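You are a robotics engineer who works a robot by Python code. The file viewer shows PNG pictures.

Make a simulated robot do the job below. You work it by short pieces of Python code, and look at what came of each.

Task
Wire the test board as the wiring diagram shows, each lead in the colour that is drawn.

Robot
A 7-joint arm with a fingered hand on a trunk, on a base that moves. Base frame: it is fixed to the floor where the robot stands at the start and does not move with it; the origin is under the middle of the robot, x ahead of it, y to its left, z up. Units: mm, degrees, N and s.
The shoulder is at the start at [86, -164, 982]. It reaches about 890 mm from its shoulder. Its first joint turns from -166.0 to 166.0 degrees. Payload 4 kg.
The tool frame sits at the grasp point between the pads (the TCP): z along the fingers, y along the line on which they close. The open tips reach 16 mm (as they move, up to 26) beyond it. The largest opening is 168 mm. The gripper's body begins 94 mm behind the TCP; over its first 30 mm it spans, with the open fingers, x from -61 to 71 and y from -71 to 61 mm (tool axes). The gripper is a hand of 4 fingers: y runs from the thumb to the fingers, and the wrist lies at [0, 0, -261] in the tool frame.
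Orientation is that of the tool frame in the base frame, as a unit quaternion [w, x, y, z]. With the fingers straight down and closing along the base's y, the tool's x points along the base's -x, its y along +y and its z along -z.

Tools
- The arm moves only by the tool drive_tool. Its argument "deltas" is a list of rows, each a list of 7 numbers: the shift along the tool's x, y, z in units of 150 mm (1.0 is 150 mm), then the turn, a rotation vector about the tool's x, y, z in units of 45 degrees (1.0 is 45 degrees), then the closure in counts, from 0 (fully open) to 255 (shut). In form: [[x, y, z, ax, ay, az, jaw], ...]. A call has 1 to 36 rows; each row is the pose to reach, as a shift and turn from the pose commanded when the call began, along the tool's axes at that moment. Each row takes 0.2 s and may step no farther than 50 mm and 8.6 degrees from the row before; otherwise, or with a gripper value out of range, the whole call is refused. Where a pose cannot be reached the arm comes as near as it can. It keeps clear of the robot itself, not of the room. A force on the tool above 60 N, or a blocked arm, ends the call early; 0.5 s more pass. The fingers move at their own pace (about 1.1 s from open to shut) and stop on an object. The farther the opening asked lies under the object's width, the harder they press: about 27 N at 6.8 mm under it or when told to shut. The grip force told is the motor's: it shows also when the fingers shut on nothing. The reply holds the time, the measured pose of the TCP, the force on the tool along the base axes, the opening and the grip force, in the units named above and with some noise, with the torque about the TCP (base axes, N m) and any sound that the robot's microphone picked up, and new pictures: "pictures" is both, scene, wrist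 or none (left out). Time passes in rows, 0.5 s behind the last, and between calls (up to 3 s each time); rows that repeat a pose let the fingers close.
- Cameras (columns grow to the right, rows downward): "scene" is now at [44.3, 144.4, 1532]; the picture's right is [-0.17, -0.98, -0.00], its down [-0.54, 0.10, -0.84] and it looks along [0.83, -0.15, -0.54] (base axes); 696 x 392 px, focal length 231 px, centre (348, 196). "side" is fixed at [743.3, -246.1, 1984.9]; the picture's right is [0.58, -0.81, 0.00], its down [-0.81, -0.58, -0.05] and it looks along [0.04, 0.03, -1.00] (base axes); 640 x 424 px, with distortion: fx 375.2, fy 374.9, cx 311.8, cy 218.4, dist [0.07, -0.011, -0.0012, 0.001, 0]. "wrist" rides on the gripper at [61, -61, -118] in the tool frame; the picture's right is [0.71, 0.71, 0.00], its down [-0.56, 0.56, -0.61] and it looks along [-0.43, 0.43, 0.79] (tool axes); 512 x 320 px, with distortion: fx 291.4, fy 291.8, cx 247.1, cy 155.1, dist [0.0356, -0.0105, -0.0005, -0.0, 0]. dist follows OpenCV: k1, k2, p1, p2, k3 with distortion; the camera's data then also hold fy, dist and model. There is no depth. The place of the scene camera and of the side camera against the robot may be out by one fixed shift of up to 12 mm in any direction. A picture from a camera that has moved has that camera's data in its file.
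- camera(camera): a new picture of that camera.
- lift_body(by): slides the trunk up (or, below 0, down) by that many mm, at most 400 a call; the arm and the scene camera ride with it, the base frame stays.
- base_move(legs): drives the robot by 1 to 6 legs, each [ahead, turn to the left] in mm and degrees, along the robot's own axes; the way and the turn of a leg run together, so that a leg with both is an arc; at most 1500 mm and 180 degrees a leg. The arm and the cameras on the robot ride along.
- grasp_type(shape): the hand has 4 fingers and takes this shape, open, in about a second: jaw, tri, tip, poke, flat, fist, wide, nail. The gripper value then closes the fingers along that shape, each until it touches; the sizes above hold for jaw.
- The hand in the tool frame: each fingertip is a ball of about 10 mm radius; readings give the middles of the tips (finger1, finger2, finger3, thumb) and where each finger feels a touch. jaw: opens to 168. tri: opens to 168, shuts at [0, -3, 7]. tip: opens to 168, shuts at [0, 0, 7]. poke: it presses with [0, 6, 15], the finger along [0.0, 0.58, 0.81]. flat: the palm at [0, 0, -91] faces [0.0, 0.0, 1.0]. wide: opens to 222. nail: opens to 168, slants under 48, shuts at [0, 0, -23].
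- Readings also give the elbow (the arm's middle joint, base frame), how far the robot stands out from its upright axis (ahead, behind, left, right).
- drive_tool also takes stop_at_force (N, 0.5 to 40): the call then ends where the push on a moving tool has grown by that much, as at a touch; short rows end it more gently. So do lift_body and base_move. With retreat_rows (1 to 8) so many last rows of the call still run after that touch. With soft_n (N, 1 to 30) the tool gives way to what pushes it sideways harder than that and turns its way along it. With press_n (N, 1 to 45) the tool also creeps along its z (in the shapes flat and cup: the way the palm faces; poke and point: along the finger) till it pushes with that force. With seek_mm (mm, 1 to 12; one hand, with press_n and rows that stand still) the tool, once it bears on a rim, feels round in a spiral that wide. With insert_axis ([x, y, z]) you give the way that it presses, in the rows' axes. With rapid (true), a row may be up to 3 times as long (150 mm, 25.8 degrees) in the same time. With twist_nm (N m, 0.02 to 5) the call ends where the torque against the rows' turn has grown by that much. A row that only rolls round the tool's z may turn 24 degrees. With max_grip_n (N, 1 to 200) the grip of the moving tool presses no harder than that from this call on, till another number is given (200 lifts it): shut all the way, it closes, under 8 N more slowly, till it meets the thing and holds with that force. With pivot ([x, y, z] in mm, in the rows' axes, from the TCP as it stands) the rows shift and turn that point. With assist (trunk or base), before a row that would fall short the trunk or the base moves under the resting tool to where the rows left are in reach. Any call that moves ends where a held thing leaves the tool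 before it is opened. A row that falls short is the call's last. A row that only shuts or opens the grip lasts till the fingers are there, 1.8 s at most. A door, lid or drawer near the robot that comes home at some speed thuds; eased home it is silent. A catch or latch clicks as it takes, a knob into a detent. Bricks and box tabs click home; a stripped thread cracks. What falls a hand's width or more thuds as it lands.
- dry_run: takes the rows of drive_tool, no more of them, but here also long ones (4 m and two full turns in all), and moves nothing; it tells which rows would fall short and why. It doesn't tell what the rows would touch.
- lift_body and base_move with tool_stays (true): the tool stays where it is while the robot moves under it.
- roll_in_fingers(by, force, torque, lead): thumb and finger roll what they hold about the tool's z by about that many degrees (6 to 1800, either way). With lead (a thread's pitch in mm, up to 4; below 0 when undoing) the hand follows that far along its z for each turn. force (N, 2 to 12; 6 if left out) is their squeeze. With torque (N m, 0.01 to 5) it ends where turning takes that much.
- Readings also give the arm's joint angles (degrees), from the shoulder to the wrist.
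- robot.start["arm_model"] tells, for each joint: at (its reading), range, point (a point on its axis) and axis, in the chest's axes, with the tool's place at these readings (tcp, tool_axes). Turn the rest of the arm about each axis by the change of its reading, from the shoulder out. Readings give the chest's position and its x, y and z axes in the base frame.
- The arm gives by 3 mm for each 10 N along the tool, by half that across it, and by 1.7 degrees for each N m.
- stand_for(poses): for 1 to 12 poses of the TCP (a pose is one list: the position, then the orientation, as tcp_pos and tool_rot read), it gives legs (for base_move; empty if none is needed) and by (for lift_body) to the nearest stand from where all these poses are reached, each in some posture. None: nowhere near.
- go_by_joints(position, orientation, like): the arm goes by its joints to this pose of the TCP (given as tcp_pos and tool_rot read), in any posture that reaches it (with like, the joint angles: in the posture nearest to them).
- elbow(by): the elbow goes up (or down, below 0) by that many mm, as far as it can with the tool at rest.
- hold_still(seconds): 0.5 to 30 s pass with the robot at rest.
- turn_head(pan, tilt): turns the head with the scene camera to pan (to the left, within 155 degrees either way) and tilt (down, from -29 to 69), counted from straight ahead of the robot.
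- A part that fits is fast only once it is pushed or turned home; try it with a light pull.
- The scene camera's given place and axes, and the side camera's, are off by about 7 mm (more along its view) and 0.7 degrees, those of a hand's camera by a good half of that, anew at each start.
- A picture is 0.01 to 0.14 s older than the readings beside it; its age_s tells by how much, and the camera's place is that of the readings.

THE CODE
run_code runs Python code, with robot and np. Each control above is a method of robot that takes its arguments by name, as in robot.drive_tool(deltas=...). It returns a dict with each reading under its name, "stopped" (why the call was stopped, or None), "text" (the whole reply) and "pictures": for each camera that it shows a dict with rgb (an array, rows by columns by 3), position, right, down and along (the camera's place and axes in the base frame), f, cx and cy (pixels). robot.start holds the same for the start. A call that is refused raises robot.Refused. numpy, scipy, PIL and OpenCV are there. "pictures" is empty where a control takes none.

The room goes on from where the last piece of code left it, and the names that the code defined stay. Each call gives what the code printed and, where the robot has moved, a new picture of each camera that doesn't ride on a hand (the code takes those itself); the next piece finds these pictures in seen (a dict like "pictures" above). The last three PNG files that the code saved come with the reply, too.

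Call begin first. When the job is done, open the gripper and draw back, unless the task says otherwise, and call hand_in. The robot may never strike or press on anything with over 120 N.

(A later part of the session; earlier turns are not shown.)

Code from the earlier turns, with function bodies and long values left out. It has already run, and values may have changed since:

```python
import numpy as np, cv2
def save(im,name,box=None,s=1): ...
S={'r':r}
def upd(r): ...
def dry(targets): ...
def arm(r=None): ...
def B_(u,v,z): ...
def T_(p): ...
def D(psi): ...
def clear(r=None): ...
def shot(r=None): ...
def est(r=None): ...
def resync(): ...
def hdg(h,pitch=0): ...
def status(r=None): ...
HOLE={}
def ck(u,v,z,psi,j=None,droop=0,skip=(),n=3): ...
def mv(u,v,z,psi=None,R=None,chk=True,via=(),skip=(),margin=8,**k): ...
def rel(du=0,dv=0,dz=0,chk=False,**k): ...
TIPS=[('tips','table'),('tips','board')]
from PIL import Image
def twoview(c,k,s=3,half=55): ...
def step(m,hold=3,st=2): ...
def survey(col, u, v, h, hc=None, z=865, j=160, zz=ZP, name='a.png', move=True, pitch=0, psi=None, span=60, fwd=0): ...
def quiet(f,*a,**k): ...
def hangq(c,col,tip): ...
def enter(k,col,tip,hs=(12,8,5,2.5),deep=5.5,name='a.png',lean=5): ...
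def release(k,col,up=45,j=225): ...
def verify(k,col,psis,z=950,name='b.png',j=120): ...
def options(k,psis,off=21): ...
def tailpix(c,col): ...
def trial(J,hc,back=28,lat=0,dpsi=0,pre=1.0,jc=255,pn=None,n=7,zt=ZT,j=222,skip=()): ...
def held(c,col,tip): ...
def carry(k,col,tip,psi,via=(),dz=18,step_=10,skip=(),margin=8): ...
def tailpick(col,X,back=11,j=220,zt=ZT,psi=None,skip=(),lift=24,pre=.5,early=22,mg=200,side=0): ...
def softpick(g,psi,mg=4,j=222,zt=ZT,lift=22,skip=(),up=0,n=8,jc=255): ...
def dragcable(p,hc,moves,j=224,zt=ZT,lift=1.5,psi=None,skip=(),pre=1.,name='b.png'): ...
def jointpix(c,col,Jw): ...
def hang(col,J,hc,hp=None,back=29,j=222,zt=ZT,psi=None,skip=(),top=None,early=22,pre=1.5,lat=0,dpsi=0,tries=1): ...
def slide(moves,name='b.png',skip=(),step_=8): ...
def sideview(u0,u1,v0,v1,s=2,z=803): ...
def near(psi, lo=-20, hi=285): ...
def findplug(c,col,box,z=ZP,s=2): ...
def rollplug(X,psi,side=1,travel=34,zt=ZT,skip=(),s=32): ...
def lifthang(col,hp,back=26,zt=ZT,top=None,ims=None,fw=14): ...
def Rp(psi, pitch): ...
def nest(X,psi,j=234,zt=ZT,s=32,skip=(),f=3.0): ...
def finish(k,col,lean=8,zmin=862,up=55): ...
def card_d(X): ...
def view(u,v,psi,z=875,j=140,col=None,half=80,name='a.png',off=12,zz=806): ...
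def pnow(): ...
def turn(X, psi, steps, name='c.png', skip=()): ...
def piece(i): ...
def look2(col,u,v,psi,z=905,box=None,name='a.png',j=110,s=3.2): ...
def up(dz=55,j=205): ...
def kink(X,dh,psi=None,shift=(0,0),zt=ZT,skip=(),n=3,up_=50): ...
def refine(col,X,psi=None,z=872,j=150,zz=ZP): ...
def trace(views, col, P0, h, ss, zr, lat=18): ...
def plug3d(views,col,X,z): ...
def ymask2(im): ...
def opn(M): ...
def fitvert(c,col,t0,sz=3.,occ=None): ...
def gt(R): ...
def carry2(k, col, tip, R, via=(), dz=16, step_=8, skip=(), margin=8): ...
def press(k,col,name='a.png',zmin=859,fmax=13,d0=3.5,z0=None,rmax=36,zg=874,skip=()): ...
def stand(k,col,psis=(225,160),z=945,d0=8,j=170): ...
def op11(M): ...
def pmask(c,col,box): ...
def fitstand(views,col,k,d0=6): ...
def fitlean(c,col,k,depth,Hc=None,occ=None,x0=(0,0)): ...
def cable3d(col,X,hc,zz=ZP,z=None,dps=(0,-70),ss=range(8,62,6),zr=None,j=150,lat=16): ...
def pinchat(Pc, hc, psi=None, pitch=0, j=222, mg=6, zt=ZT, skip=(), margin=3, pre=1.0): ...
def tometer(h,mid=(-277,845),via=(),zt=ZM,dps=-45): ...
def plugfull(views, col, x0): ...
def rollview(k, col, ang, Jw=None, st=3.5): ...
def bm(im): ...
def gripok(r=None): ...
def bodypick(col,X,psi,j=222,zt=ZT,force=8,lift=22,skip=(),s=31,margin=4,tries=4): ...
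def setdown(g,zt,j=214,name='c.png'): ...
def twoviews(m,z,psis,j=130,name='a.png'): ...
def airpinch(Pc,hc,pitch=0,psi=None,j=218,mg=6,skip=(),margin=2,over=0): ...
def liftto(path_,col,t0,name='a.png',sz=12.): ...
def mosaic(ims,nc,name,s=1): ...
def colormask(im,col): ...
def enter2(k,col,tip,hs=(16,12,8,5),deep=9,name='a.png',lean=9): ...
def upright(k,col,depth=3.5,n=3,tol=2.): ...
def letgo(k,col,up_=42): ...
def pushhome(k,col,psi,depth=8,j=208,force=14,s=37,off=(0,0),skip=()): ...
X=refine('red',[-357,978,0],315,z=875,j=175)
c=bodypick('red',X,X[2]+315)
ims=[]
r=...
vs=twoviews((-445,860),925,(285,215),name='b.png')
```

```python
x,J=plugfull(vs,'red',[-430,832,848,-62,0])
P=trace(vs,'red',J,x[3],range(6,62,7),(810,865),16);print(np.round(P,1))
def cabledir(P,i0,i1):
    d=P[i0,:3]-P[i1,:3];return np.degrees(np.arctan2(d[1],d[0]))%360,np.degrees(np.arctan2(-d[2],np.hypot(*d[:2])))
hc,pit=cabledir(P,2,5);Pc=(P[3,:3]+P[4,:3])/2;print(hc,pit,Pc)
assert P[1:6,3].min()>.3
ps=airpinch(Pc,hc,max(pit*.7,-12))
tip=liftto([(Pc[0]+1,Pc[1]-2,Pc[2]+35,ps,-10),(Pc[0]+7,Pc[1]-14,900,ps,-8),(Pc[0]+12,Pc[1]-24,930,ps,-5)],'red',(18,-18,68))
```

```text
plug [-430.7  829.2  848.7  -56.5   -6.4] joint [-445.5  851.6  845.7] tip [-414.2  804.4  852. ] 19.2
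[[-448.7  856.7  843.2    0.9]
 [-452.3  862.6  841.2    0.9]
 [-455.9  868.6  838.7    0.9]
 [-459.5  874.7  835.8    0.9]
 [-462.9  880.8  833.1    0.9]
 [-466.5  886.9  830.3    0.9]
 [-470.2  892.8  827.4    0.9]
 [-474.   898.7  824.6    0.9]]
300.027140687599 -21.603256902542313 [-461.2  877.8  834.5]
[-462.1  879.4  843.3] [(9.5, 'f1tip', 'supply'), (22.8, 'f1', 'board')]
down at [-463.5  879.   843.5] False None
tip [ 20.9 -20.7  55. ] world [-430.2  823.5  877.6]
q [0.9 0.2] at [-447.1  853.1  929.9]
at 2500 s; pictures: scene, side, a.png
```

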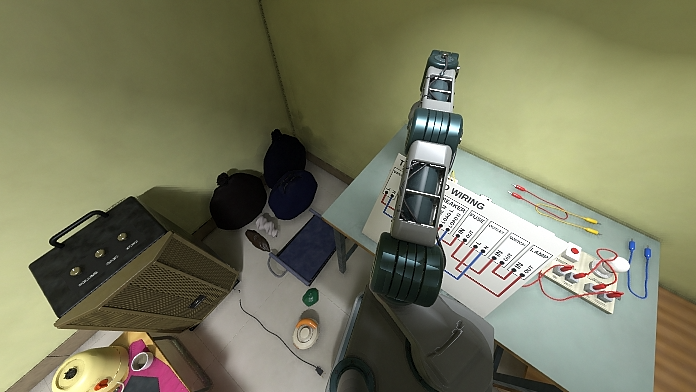

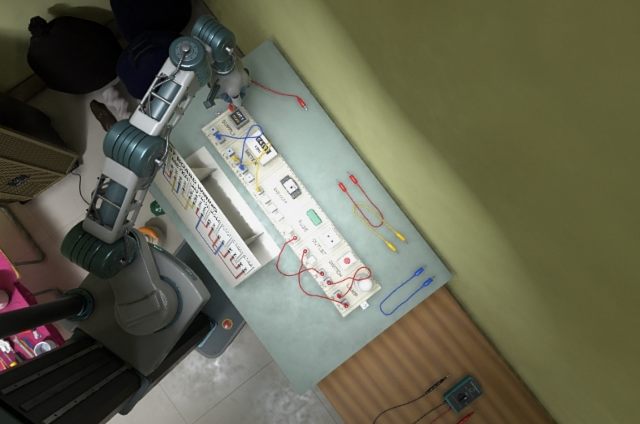

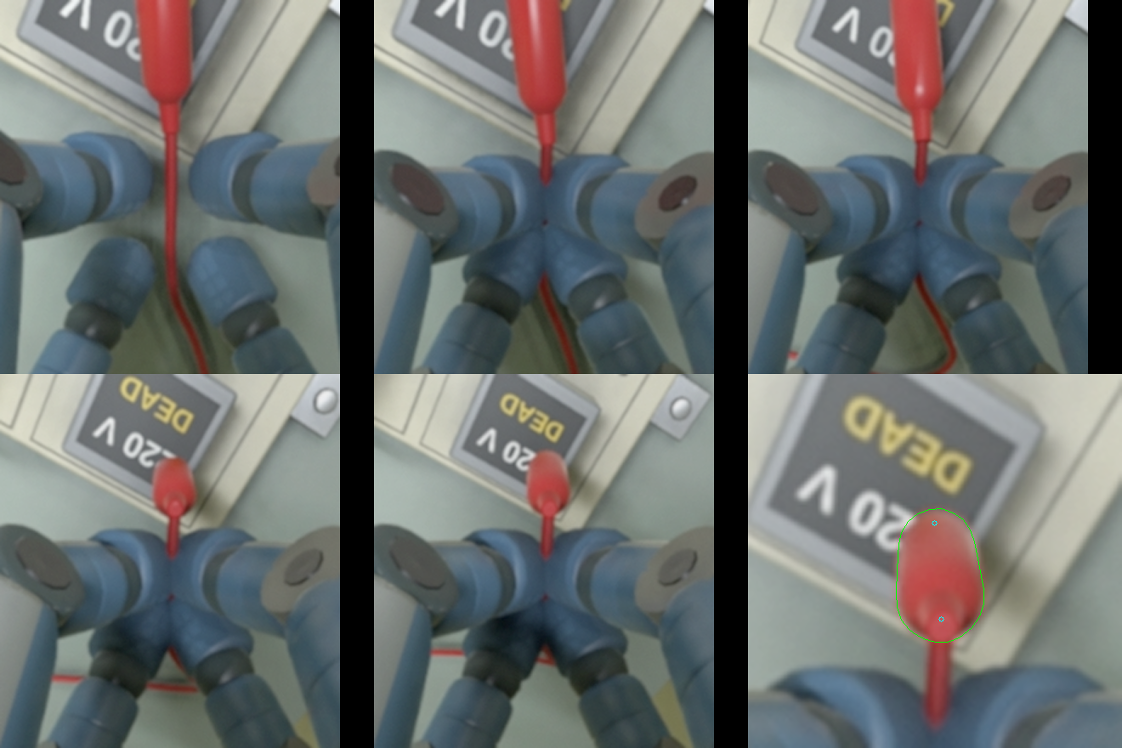

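```python
print(clear(),np.round(S['r']['joint angles']),np.round(T_(S['r']['elbow'])))
tip,g=fitvert(S['c'],'red',np.array([20.5,-20,59.]),.3)
tip=carry2(1,'red',tip,Rp(252,-5),via=[(-452,805,930,Rp(252,-5))],margin=4,dz=22);print(clear())
tip=enter2(1,'red',tip,hs=(16,12,8,5),deep=11,lean=11)
```

```text
{'j2': 122, 'up': 88, 'fore': 81, 'hand': 153} [-57.  51.  60.  40.   6.  85. -58.] [-353.  604. 1201.]
tip [ 19.8 -19.5  59. ] world [-430.8  824.5  873.5]
  via [-452  805  930] tip [ 19.  -18.8  59. ] [0.9 0.2]
  via [-454.  771.  916.] tip [ 19.3 -19.   59. ] [0.9 0.2]
{'j2': 185, 'up': 146, 'fore': 80, 'hand': 73}
  h 19.5 err [ 1.4 -2.8] tip [ 19.3 -19. ]
  h 16.7 err [-0.  1.] tip [ 19.4 -18.9]
  h 13.5 err [ 0.3 -0.8] tip [ 19.3 -19. ]
  h 8.4 err [ 0.7 -0.4] tip [ 19.3 -18.9]
  h 4.8 err [0.7 0.2] tip [ 19.4 -18.9]
  h -10.8 err [ 1.5 -2.5] tip [ 17.2 -16.5]
at [-457.5  783.8  882. ] F [ 0.4 -0.1  0.1]
at 2515 s; pictures: scene, side, a.png
```

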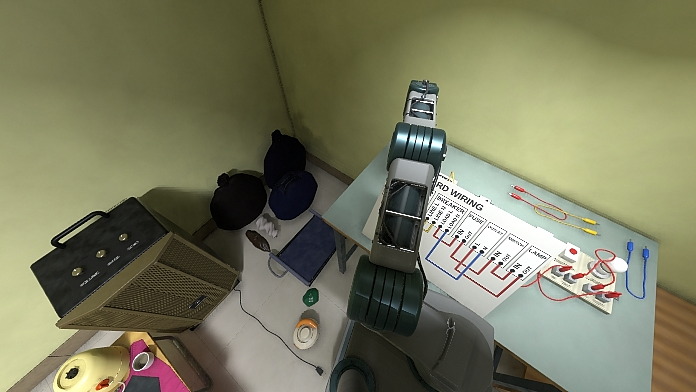

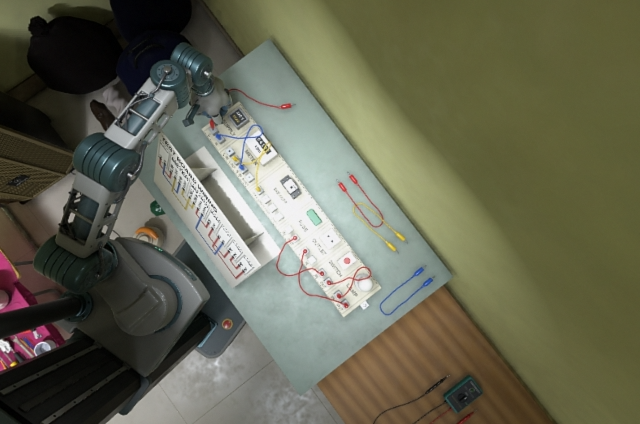

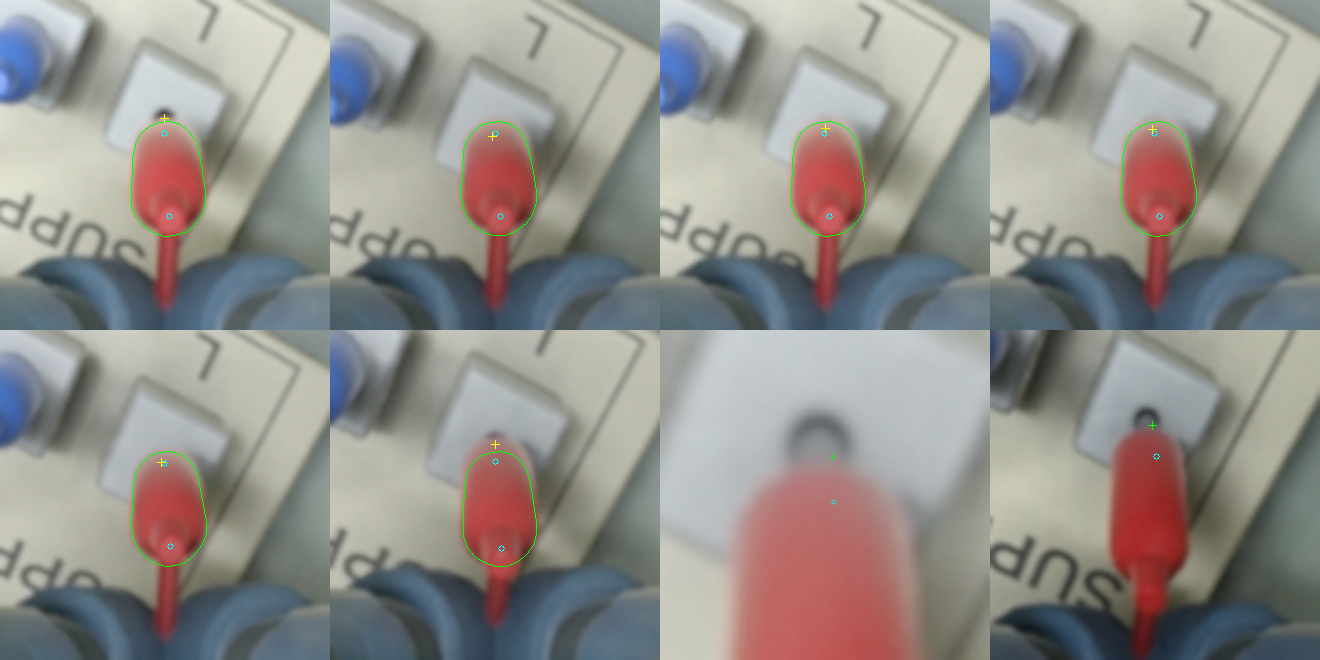

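```python
fw=T_(hdg(pnow()+45));step(fw*14+[0,0,3],2);ov=upright(1,'red')
letgo(1,'red')
print(clear(),np.round(S['r']['joint angles']),np.round(T_(S['r']['elbow'])),S['r']['trunk travel left (down, up)'])
x=stand(1,'red',(272,330),z=945,d0=4)
print(clear(),np.round(S['r']['joint angles']),np.round(T_(S['r']['elbow'])),S['r']['trunk travel left (down, up)'])
for ps in (300,315,330): print(ps,ck(*HOLE[1][:2],865,ps,208,n=3))
```

```text
lean [[-0.1, 3.6], [-0.8, -1.7]]
{'j2': 188, 'up': 157, 'fore': 93, 'hand': 69} [-82.  77.  54.  53.   1.  78. -51.] [-356.  521. 1235.] [-590.0, 0.0]
socket 1 lean at top u,v; depth; shift [6.4 1.6 1.3 0.4 0.2] 7.9
{'j2': 205, 'up': 203, 'fore': 103, 'hand': 34} [ -90.   84.   45.   63.    0.   71. -128.] [-341.  477. 1260.] [-590.0, 0.0]
300 [(-0.3, 'thumb', 'plug2'), (10.1, 'thumbtip', 'blocks'), (30.1, 'f3', 'supply')]
315 [(6.7, 'thumbtip', 'plug2'), (11.6, 'thumbtip', 'blocks'), (32.0, 'f2tip', 'board')]
330 [(0.4, 'f1', 'plug2'), (10.1, 'f1tip', 'blocks'), (29.5, 'thumb', 'supply')]
at 2526 s; pictures: scene, side, c.png, b.png
```

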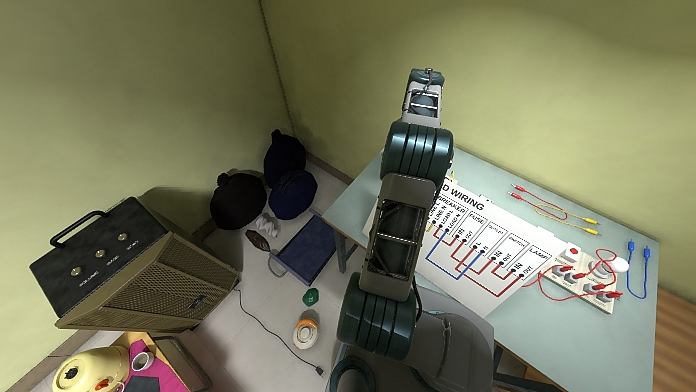

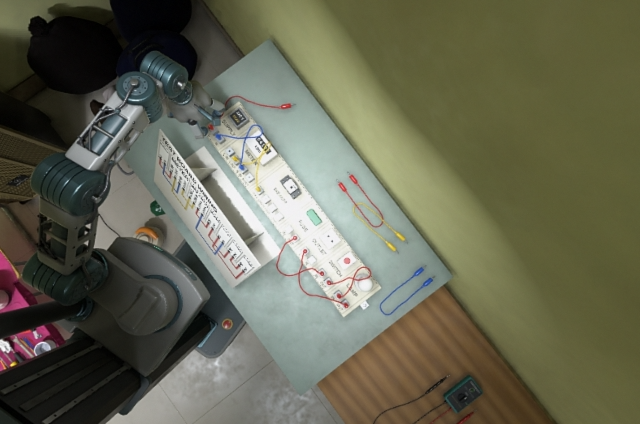

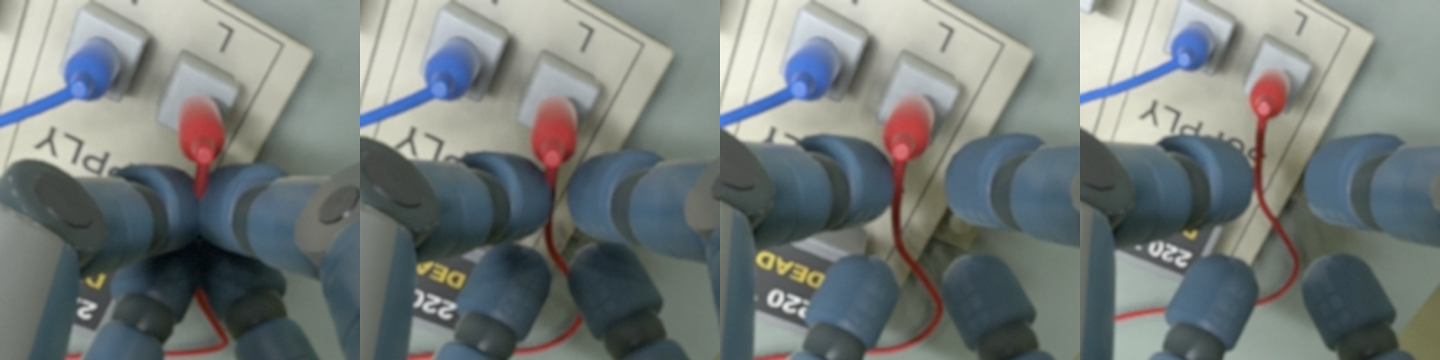

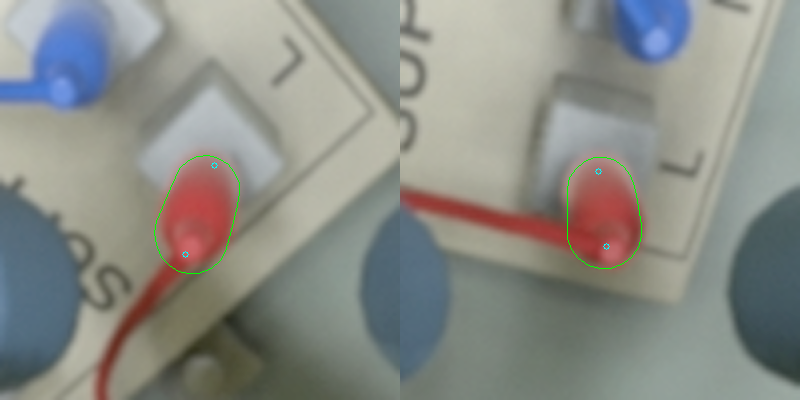

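```python
snap=pushhome(1,'red',318,3,off=(.6,.3),s=37,j=206)
x=stand(1,'red',(280,330),z=945,d0=14)
print(clear(),np.round(S['r']['joint angles']),np.round(T_(S['r']['elbow'])))
Image.fromarray(sideview(-600,-200,700,1070,2.2)).save('a.png')
```

```text
at [-440.5  740.8  879.7] gap 6.2 grip 9.9 F [ 0.2  0.1 -0. ] tips [[13, 0, 7], [0, 12, 7], [-13, 0, 6], [0, -12, 8]] touch [[6.1, 0.4, 6.5], [-0.6, 6.9, 7.5], [-5.6, -0.8, 7.3], [-0.4, -6.7, 7.0]] 
z878 F0,-1,1.6 | z876 F0,-1,3.2 | z876 F-0,-0,5.2 | z874 F0,1,4.4 | z873 F0,1,6.4 | z871 F1,-0,10.8 | z870 F-0,1,12.6 | wiggle z868 F8 | z868 F0,1,10.6 | z868 F1,1,15.1 | wiggle z865 F9 SNAP | z865 F1,0,11.7 | z865 F2,-1,16.4
up at [-439.1  741.3  925.3] None
socket 1 lean at top u,v; depth; shift [-0.1  1.9 13.   0.4  0.3] 7.9
{'j2': 186, 'up': 203, 'fore': 103, 'hand': 33} [ -85.   80.   41.   68.   -0.   72. -128.] [-340.  478. 1260.]
at 2558 s; pictures: scene, side, c.png, b.png, a.png
```

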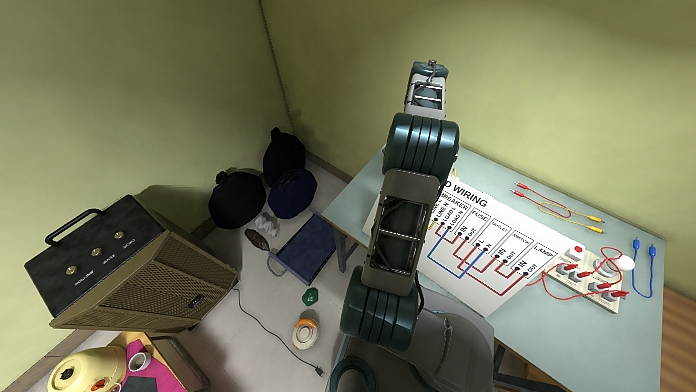

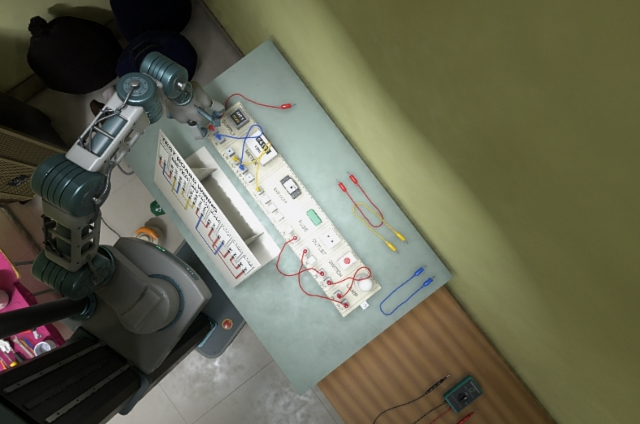

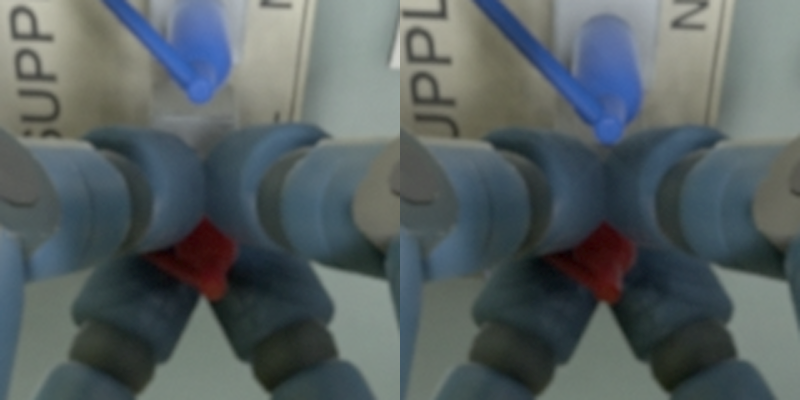

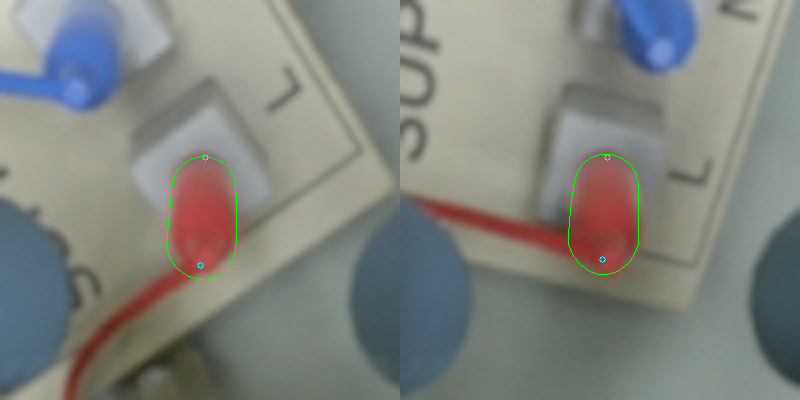

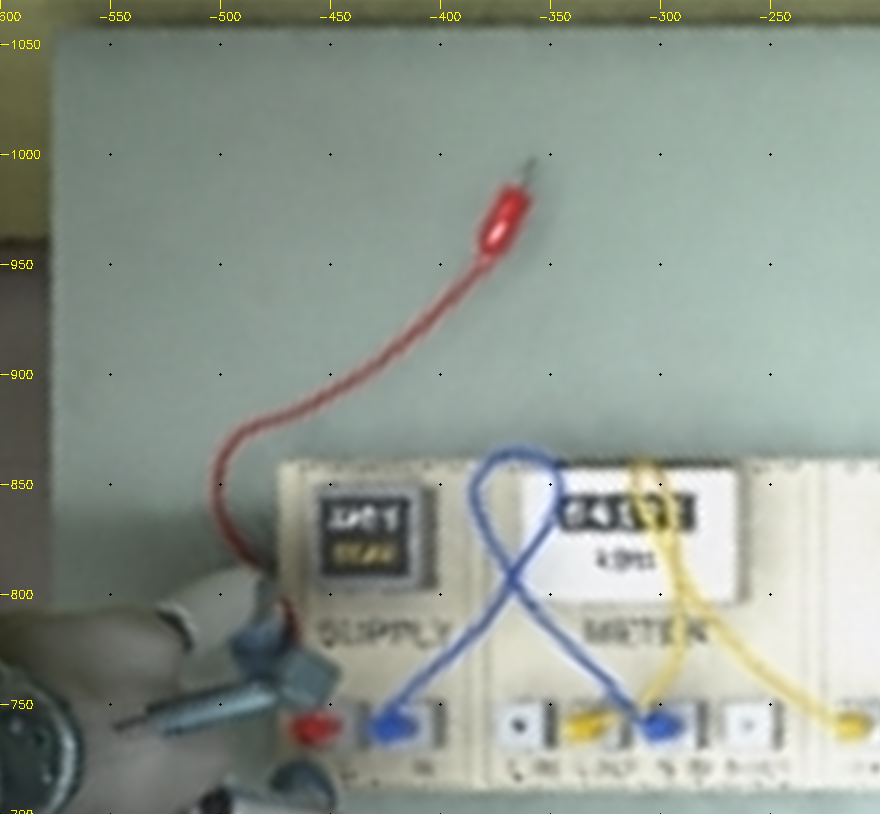

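```python
import inspect
Image.fromarray(sideview(-580,400,600,1080,1.5)).save('a.png')
```

```text
at 2558 s; pictures: a.png
```

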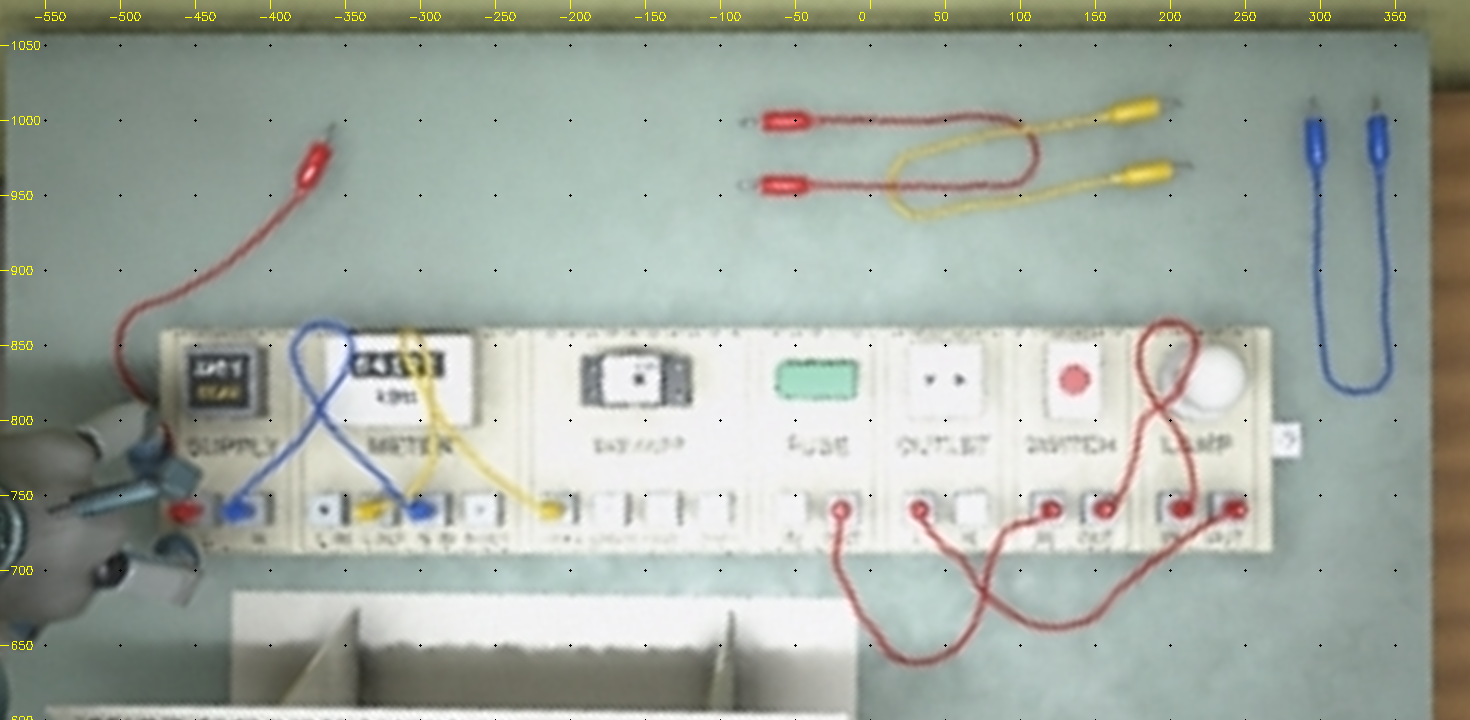

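```python
status();print(S['r']['joints'] if 'joints' in S['r'] else S['r'].keys())
print(ck(-371,972,872,287,150),ck(-371,972,818,287,222,skip=TIPS))
r=mv(-440,800,985,310,step=22);print(clear())
r=mv(-375,960,930,287,j=150,step=22);print(clear())
X=refine('red',[-371,972,62],287)
save(S['c']['rgb'],'a.png',s=2)
print([k for k in S['r']])
```

```text
at [-447.4  741.4  944.3] gap 56.4 grip 0.0 F [-0.3  0.5  0.2] tips [[36, 0, 7], [0, 37, 6], [-38, 0, 6], [0, -38, 6]] touch None 
dict_keys(['stopped', 'text', 'time_s', 'tcp_pos', 'tool_rot', 'force', 'mean force', 'wrist_torque', 'finger_gap', 'grip_force', 'shape', 'fingertips', 'joint angles', 'elbow', "joints allow a turn about the tool's z of", 'trunk travel left (down, up)', 'robot x, y, heading', 'stands out', 'chest position', 'chest axes', 'head pan, tilt', 'pictures'])
[(22.8, 'f3', 'wall'), (55.2, 'f2tip', 'table'), (61.6, 'f1', 'meter')] [(9.7, 'f3', 'table'), (29.1, 'palm', 'wall'), (56.4, 'f1', 'meter')]
{'j2': 150, 'up': 163, 'fore': 129, 'hand': 90}
{'j2': 53, 'up': 33, 'fore': 61, 'hand': 249}
plug [-372.5  975.    64.5] q 0.97 from z 872
['stopped', 'text', 'time_s', 'tcp_pos', 'tool_rot', 'force', 'mean force', 'wrist_torque', 'finger_gap', 'grip_force', 'shape', 'fingertips', 'joint angles', 'elbow', "joints allow a turn about the tool's z of", 'trunk travel left (down, up)', 'robot x, y, heading', 'stands out', 'chest position', 'chest axes', 'head pan, tilt', 'pictures']
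at 2563 s; pictures: scene, side, a.png
```

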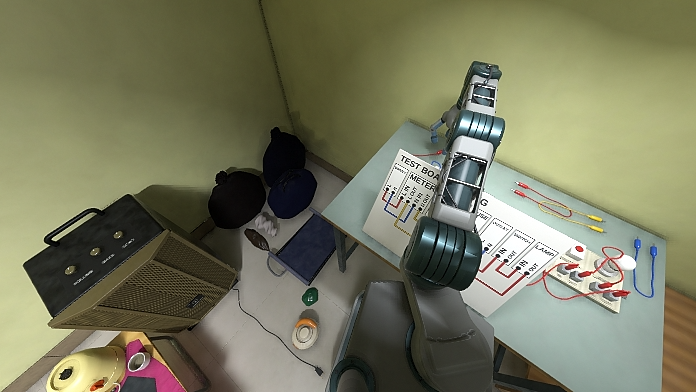

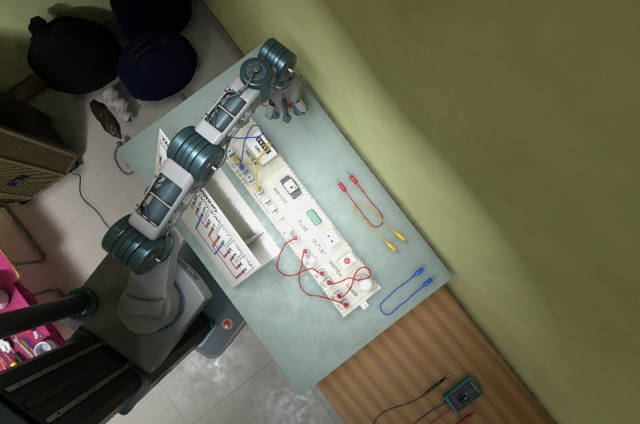

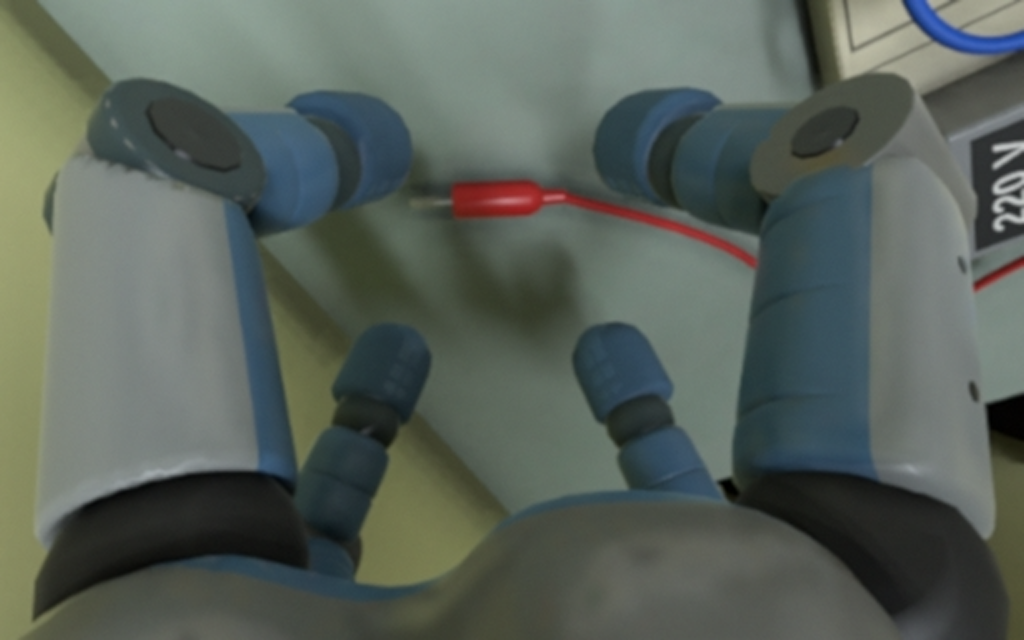

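```python
r=S['r'];print(clear(),r['joint angles'],T_(r['elbow']),r['trunk travel left (down, up)'],r['robot x, y, heading']);print(np.round(T_(arm()[0])))
print(robot.start['arm_model'])
```

```text
{'j2': 54, 'up': 18, 'fore': 46, 'hand': 257} [-29.4, 31.2, 66.3, 35.6, -0.1, 78.3, -91.9] [-289.8  692.1 1154.2] [-569.0, 21.0] [288.0, -0.6, -0.1]
[[-102.  331.  923.]
 [-222.  445. 1003.]
 [-222.  445. 1082.]
 [-289.  691. 1155.]
 [-346.  898. 1146.]
 [-365.  968. 1131.]
 [-365.  968. 1061.]
 [-365.  967.  870.]]
{'at': [80.97, -41.61, -3.12, 93.18, -4.82, 89.93, -124.54], 'range': [[-164.0, 164.0], [-135.0, 135.0], [-84.0, 118.0], [2.0, 147.0], [-84.0, 84.0], [-115.0, 115.0], [-172.0, 172.0]], 'point': [[60.0, 0.1, -159.7], [86.1, -163.9, -79.7], [86.1, -163.9, 0.1], [102.8, -177.6, 263.9], [266.4, -311.7, 299.6], [328.1, -354.2, 299.6], [328.1, -354.2, 229.6]], 'axis': [[0.0, -0.0001, -1.0], [0.0, -0.0001, -1.0], [0.6342, 0.7732, -0.0001], [0.6342, 0.7732, -0.0001], [-0.0009, 0.0006, -1.0], [0.5671, 0.8237, 0.0], [0.0001, 0.0, -1.0]], 'slides': [False, False, False, False, False, False, False], 'tcp': [328.1, -354.2, 38.8], 'tool_axes': [[-1.0, 0.0, -0.0001], [0.0, 1.0, 0.0], [0.0001, 0.0, -1.0]]}
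at 2563 s; pictures: none, as the robot has not moved
```

```python
rel(dz=25,step=15)
r=upd(robot.lift_body(by=19,tool_stays=True));print(r['stopped'],est(),clear(),r['joint angles'])
r=upd(robot.elbow(by=25));print(r['stopped'],r['text'][:200],est(),clear(),r['joint angles'],r['trunk travel left (down, up)']);print(np.round(T_(arm()[0])))
```

```text
None [-366.2  967.7  896.6] {'j2': 64, 'up': 38, 'fore': 65, 'hand': 257} [-29.3, 31.0, 65.9, 35.1, 0.0, 79.2, -91.9]
None time_s: 2565.6
tcp_pos: [1033.0, 61.3, 897.1]
tool_rot: [-0.001, 0.0, 1.0, 0.0]
force: [-0.1, 0.5, 0.8]
wrist_torque: [-0.03, -0.03, -0.01]
finger_gap: 68.9
grip_force: 0.0
shape: jaw
fingertips: [[44 [-365.7  968.4  897. ] {'j2': 53, 'up': 48, 'fore': 85, 'hand': 258} [-23.1, 23.2, 61.6, 43.0, 0.1, 75.4, -90.3] [-588.0, 2.0]
[[-103.  331.  942.]
 [-210.  458. 1022.]
 [-210.  458. 1102.]
 [-282.  695. 1195.]
 [-345.  899. 1177.]
 [-366.  969. 1158.]
 [-366.  969. 1088.]
 [-366.  969.  897.]]
at 2566 s; pictures: scene, side
```

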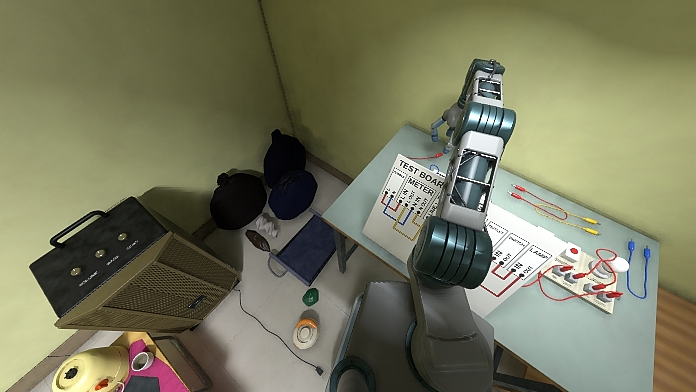

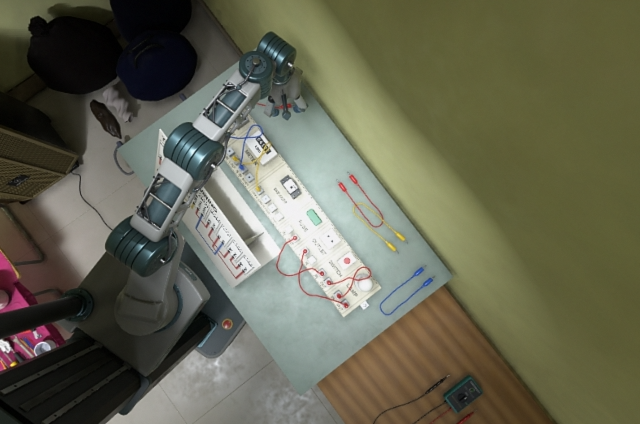

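```python
resync()
r=mv(-372,974,860,289,j=200,step=15);print(clear())
c=bodypick('red',X,X[2]+225);print(clear());status()
save(c['rgb'],'a.png',s=2)
```

```text
{'j2': 50, 'up': 31, 'fore': 66, 'hand': 264}
shut z819.1 [[15, 0, 5], [0, 15, 5], [-14, 0, 4], [0, -15, 5]] 19.6 4.2
held: gap 18.0 [15.4, 15.3, 13.6, 13.2]
{'j2': 49, 'up': 26, 'fore': 61, 'hand': 263}
at [-374.4  975.   840.4] gap 18.0 grip 5.6 F [0.  0.3 0.2] tips [[14, 0, 5], [0, 14, 5], [-13, 1, 4], [0, -14, 6]] touch [[12.5, 5.1, 15.4], [4.8, 13.3, 15.3], [-12.1, -6.4, 13.6], [-3.5, -12.0, 13.2]]
at 2578 s; pictures: scene, side, a.png
```

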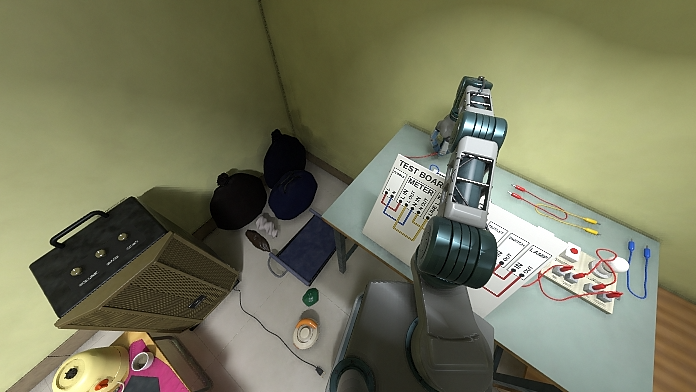

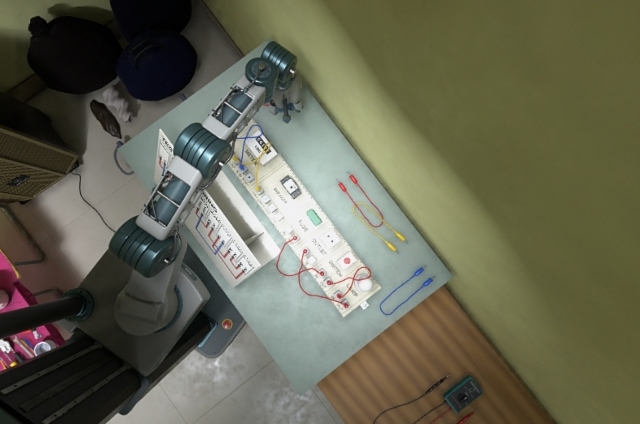

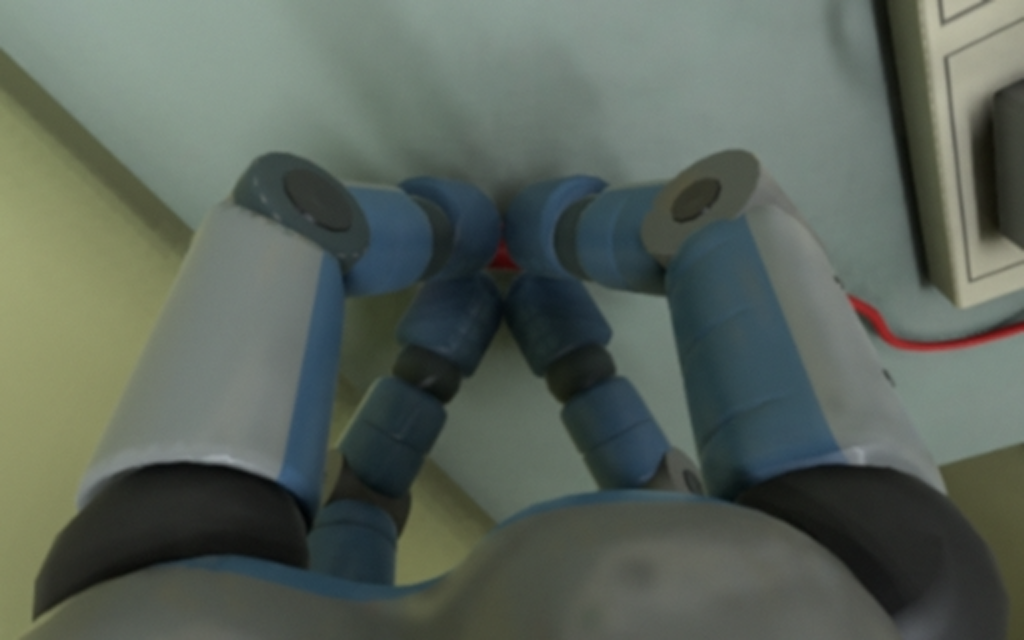

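```python
ims=[]
for w in [(-378,970,885,285),(-405,935,892,262),(-440,885,895,232),(-455,845,890,207)]:
    r=mv(*w,step=9,ang=5,pictures='wrist',hold=1);ims.append(shot(r)['rgb']);print(est(),clear(),gripok(r),r['joint angles'])
mosaic(ims,2,'a.png',1.2)
Image.fromarray(sideview(-640,-200,680,1060,2.2)).save('b.png')
```

```text
[-378.   970.8  886.2] {'j2': 49, 'up': 41, 'fore': 78, 'hand': 260} True [-20.4, 18.5, 63.6, 41.5, -0.1, 74.9, -85.8]
[-406.7  933.7  891.4] {'j2': 66, 'up': 67, 'fore': 94, 'hand': 223} False [-30.4, 27.1, 58.0, 50.9, 0.2, 71.4, -61.6]
[-441.6  884.4  896.4] {'j2': 87, 'up': 100, 'fore': 105, 'hand': 173} False [-40.8, 34.8, 51.5, 62.0, 0.2, 66.4, -29.3]
  stopped: stopped in row 5: the held thing left the tool; the commanded pose is now the measured one | at [-447.6  860.3  892.2] F [ 0.4  0.5 -0.9]
Traceback (most recent call last):
  File "code315", line 3, in <module>
    r=mv(*w,step=9,ang=5,pictures='wrist',hold=1);ims.append(shot(r)['rgb']);print(est(),clear(),gripok(r),r['joint angles'])
  File "code67", line 73, in mv
    if r['stopped'] and 'stop_at_force' not in k: raise Short(r['stopped'])
                                                  ^^^^^^^^^^^^^^^^^^^^^^^^^
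Short: stopped in row 5: the held thing left the tool; the commanded pose is now the measured one
at 2585 s; pictures: scene, side
```

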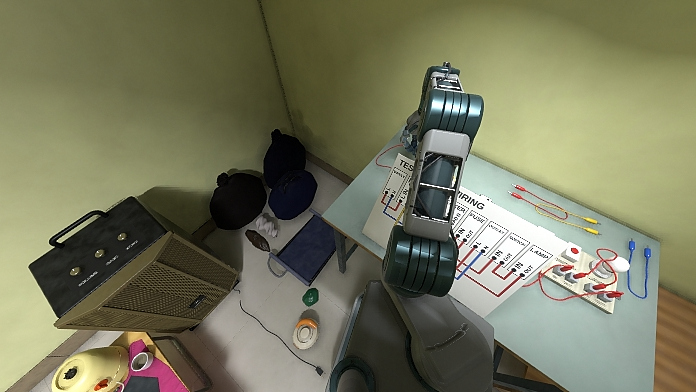

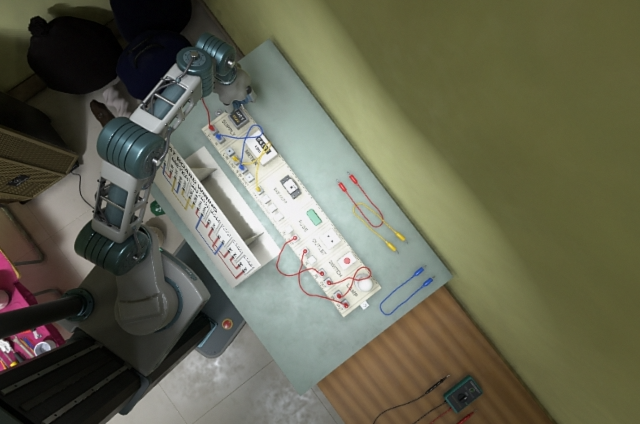

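```python
status();print(S['r']['text'][-400:]);print(pnow())
mosaic(ims+[shot()['rgb']],2,'a.png',1.2)
resync();r=rel(dz=50,step=10,j=130,hold=3,pictures='wrist');save(shot(r)['rgb'],'b.png',s=2)
```

```text
at [-447.6  860.3  892.2] gap 18.0 grip 8.0 F [ 0.4  0.5 -0.9] tips [[14, 0, 5], [0, 14, 5], [-10, 0, 2], [-1, -13, 5]] touch [[13.6, 4.4, 15.2], [5.2, 13.0, 13.7], None, None] 
he tool's z of: [190.0, -160.0]
trunk travel left (down, up): [-584.0, 6.0]
robot x, y, heading: [288.0, -0.6, -0.1]
stands out: [734.0, 255.0, 267.0, 267.0]
chest position: [287.7, -1.0, 1099.4]
chest axes: [[1.0, -0.0044, -0.0003], [0.0044, 1.0, 0.0001], [0.0003, -0.0001, 1.0]]
head pan, tilt: [20.0, 58.1]
stopped in row 5: the held thing left the tool; the commanded pose is now the measured one
216.83723124744947
at 2590 s; pictures: scene, side, a.png, b.png
```

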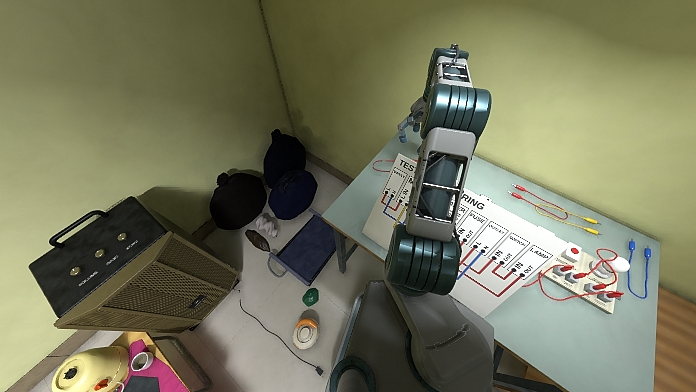

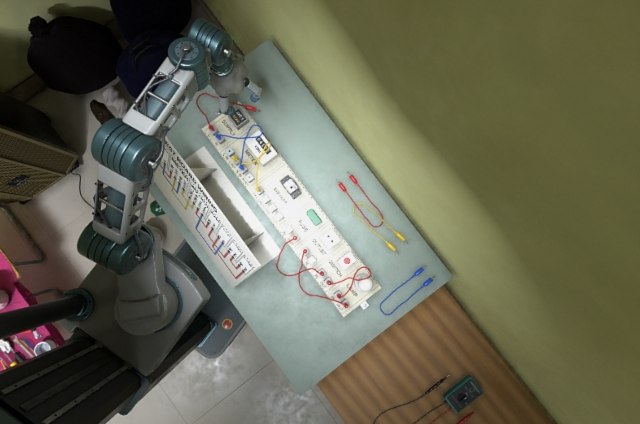

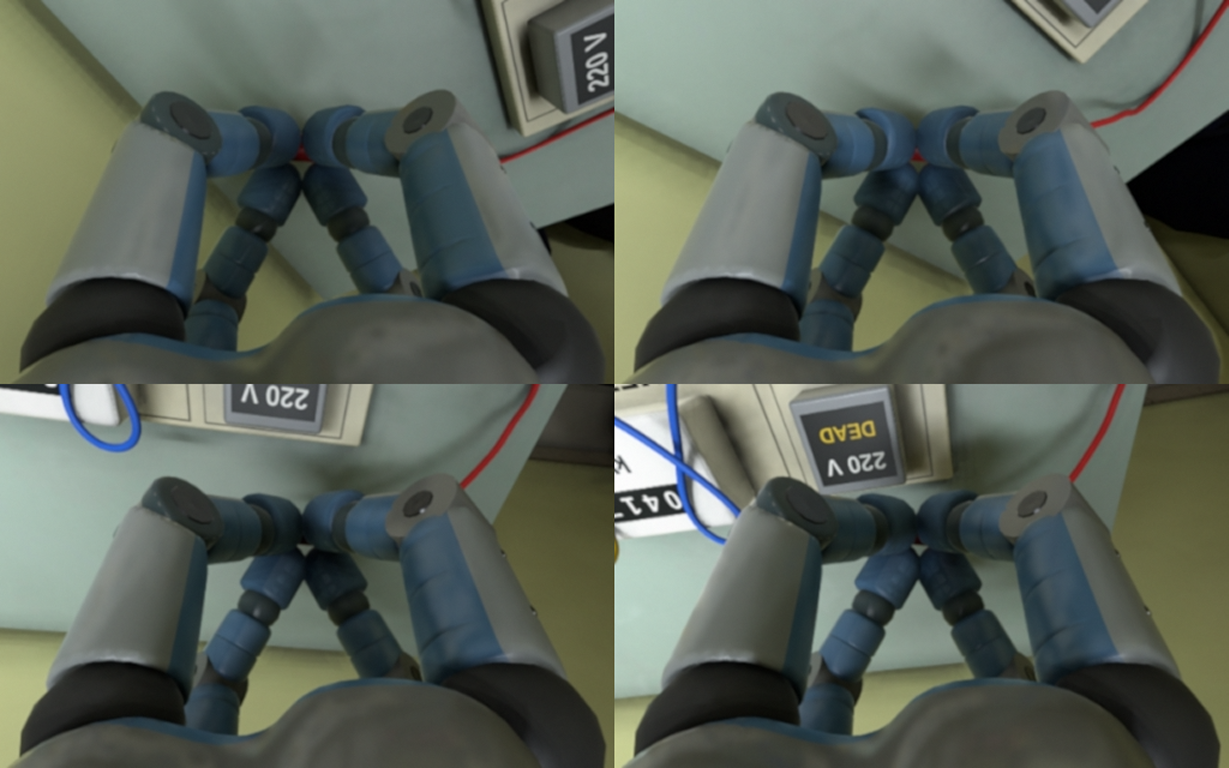

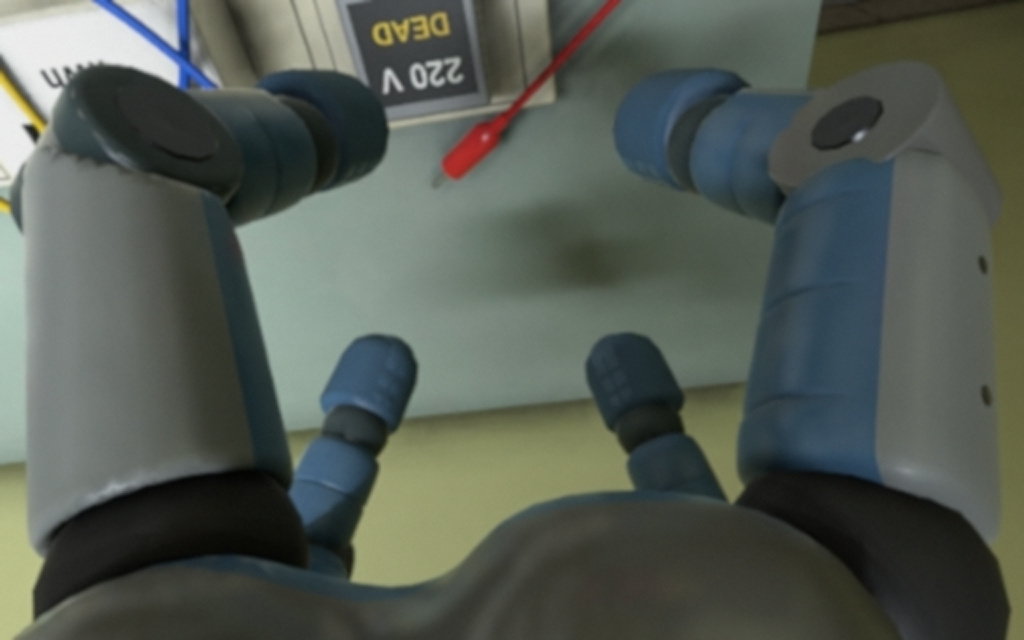

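```python
c=shot();L=findplug(c,'red',(-520,-330,840,960),z=812);print(L)
vs=twoviews((-435,868),912,(250,335),j=130)
Image.fromarray(sideview(-640,-200,680,1060,2.2)).save('b.png')
```

```text
[array([-433. ,  878.9,   36.2])]
at 2594 s; pictures: scene, side, a.png, b.png
```

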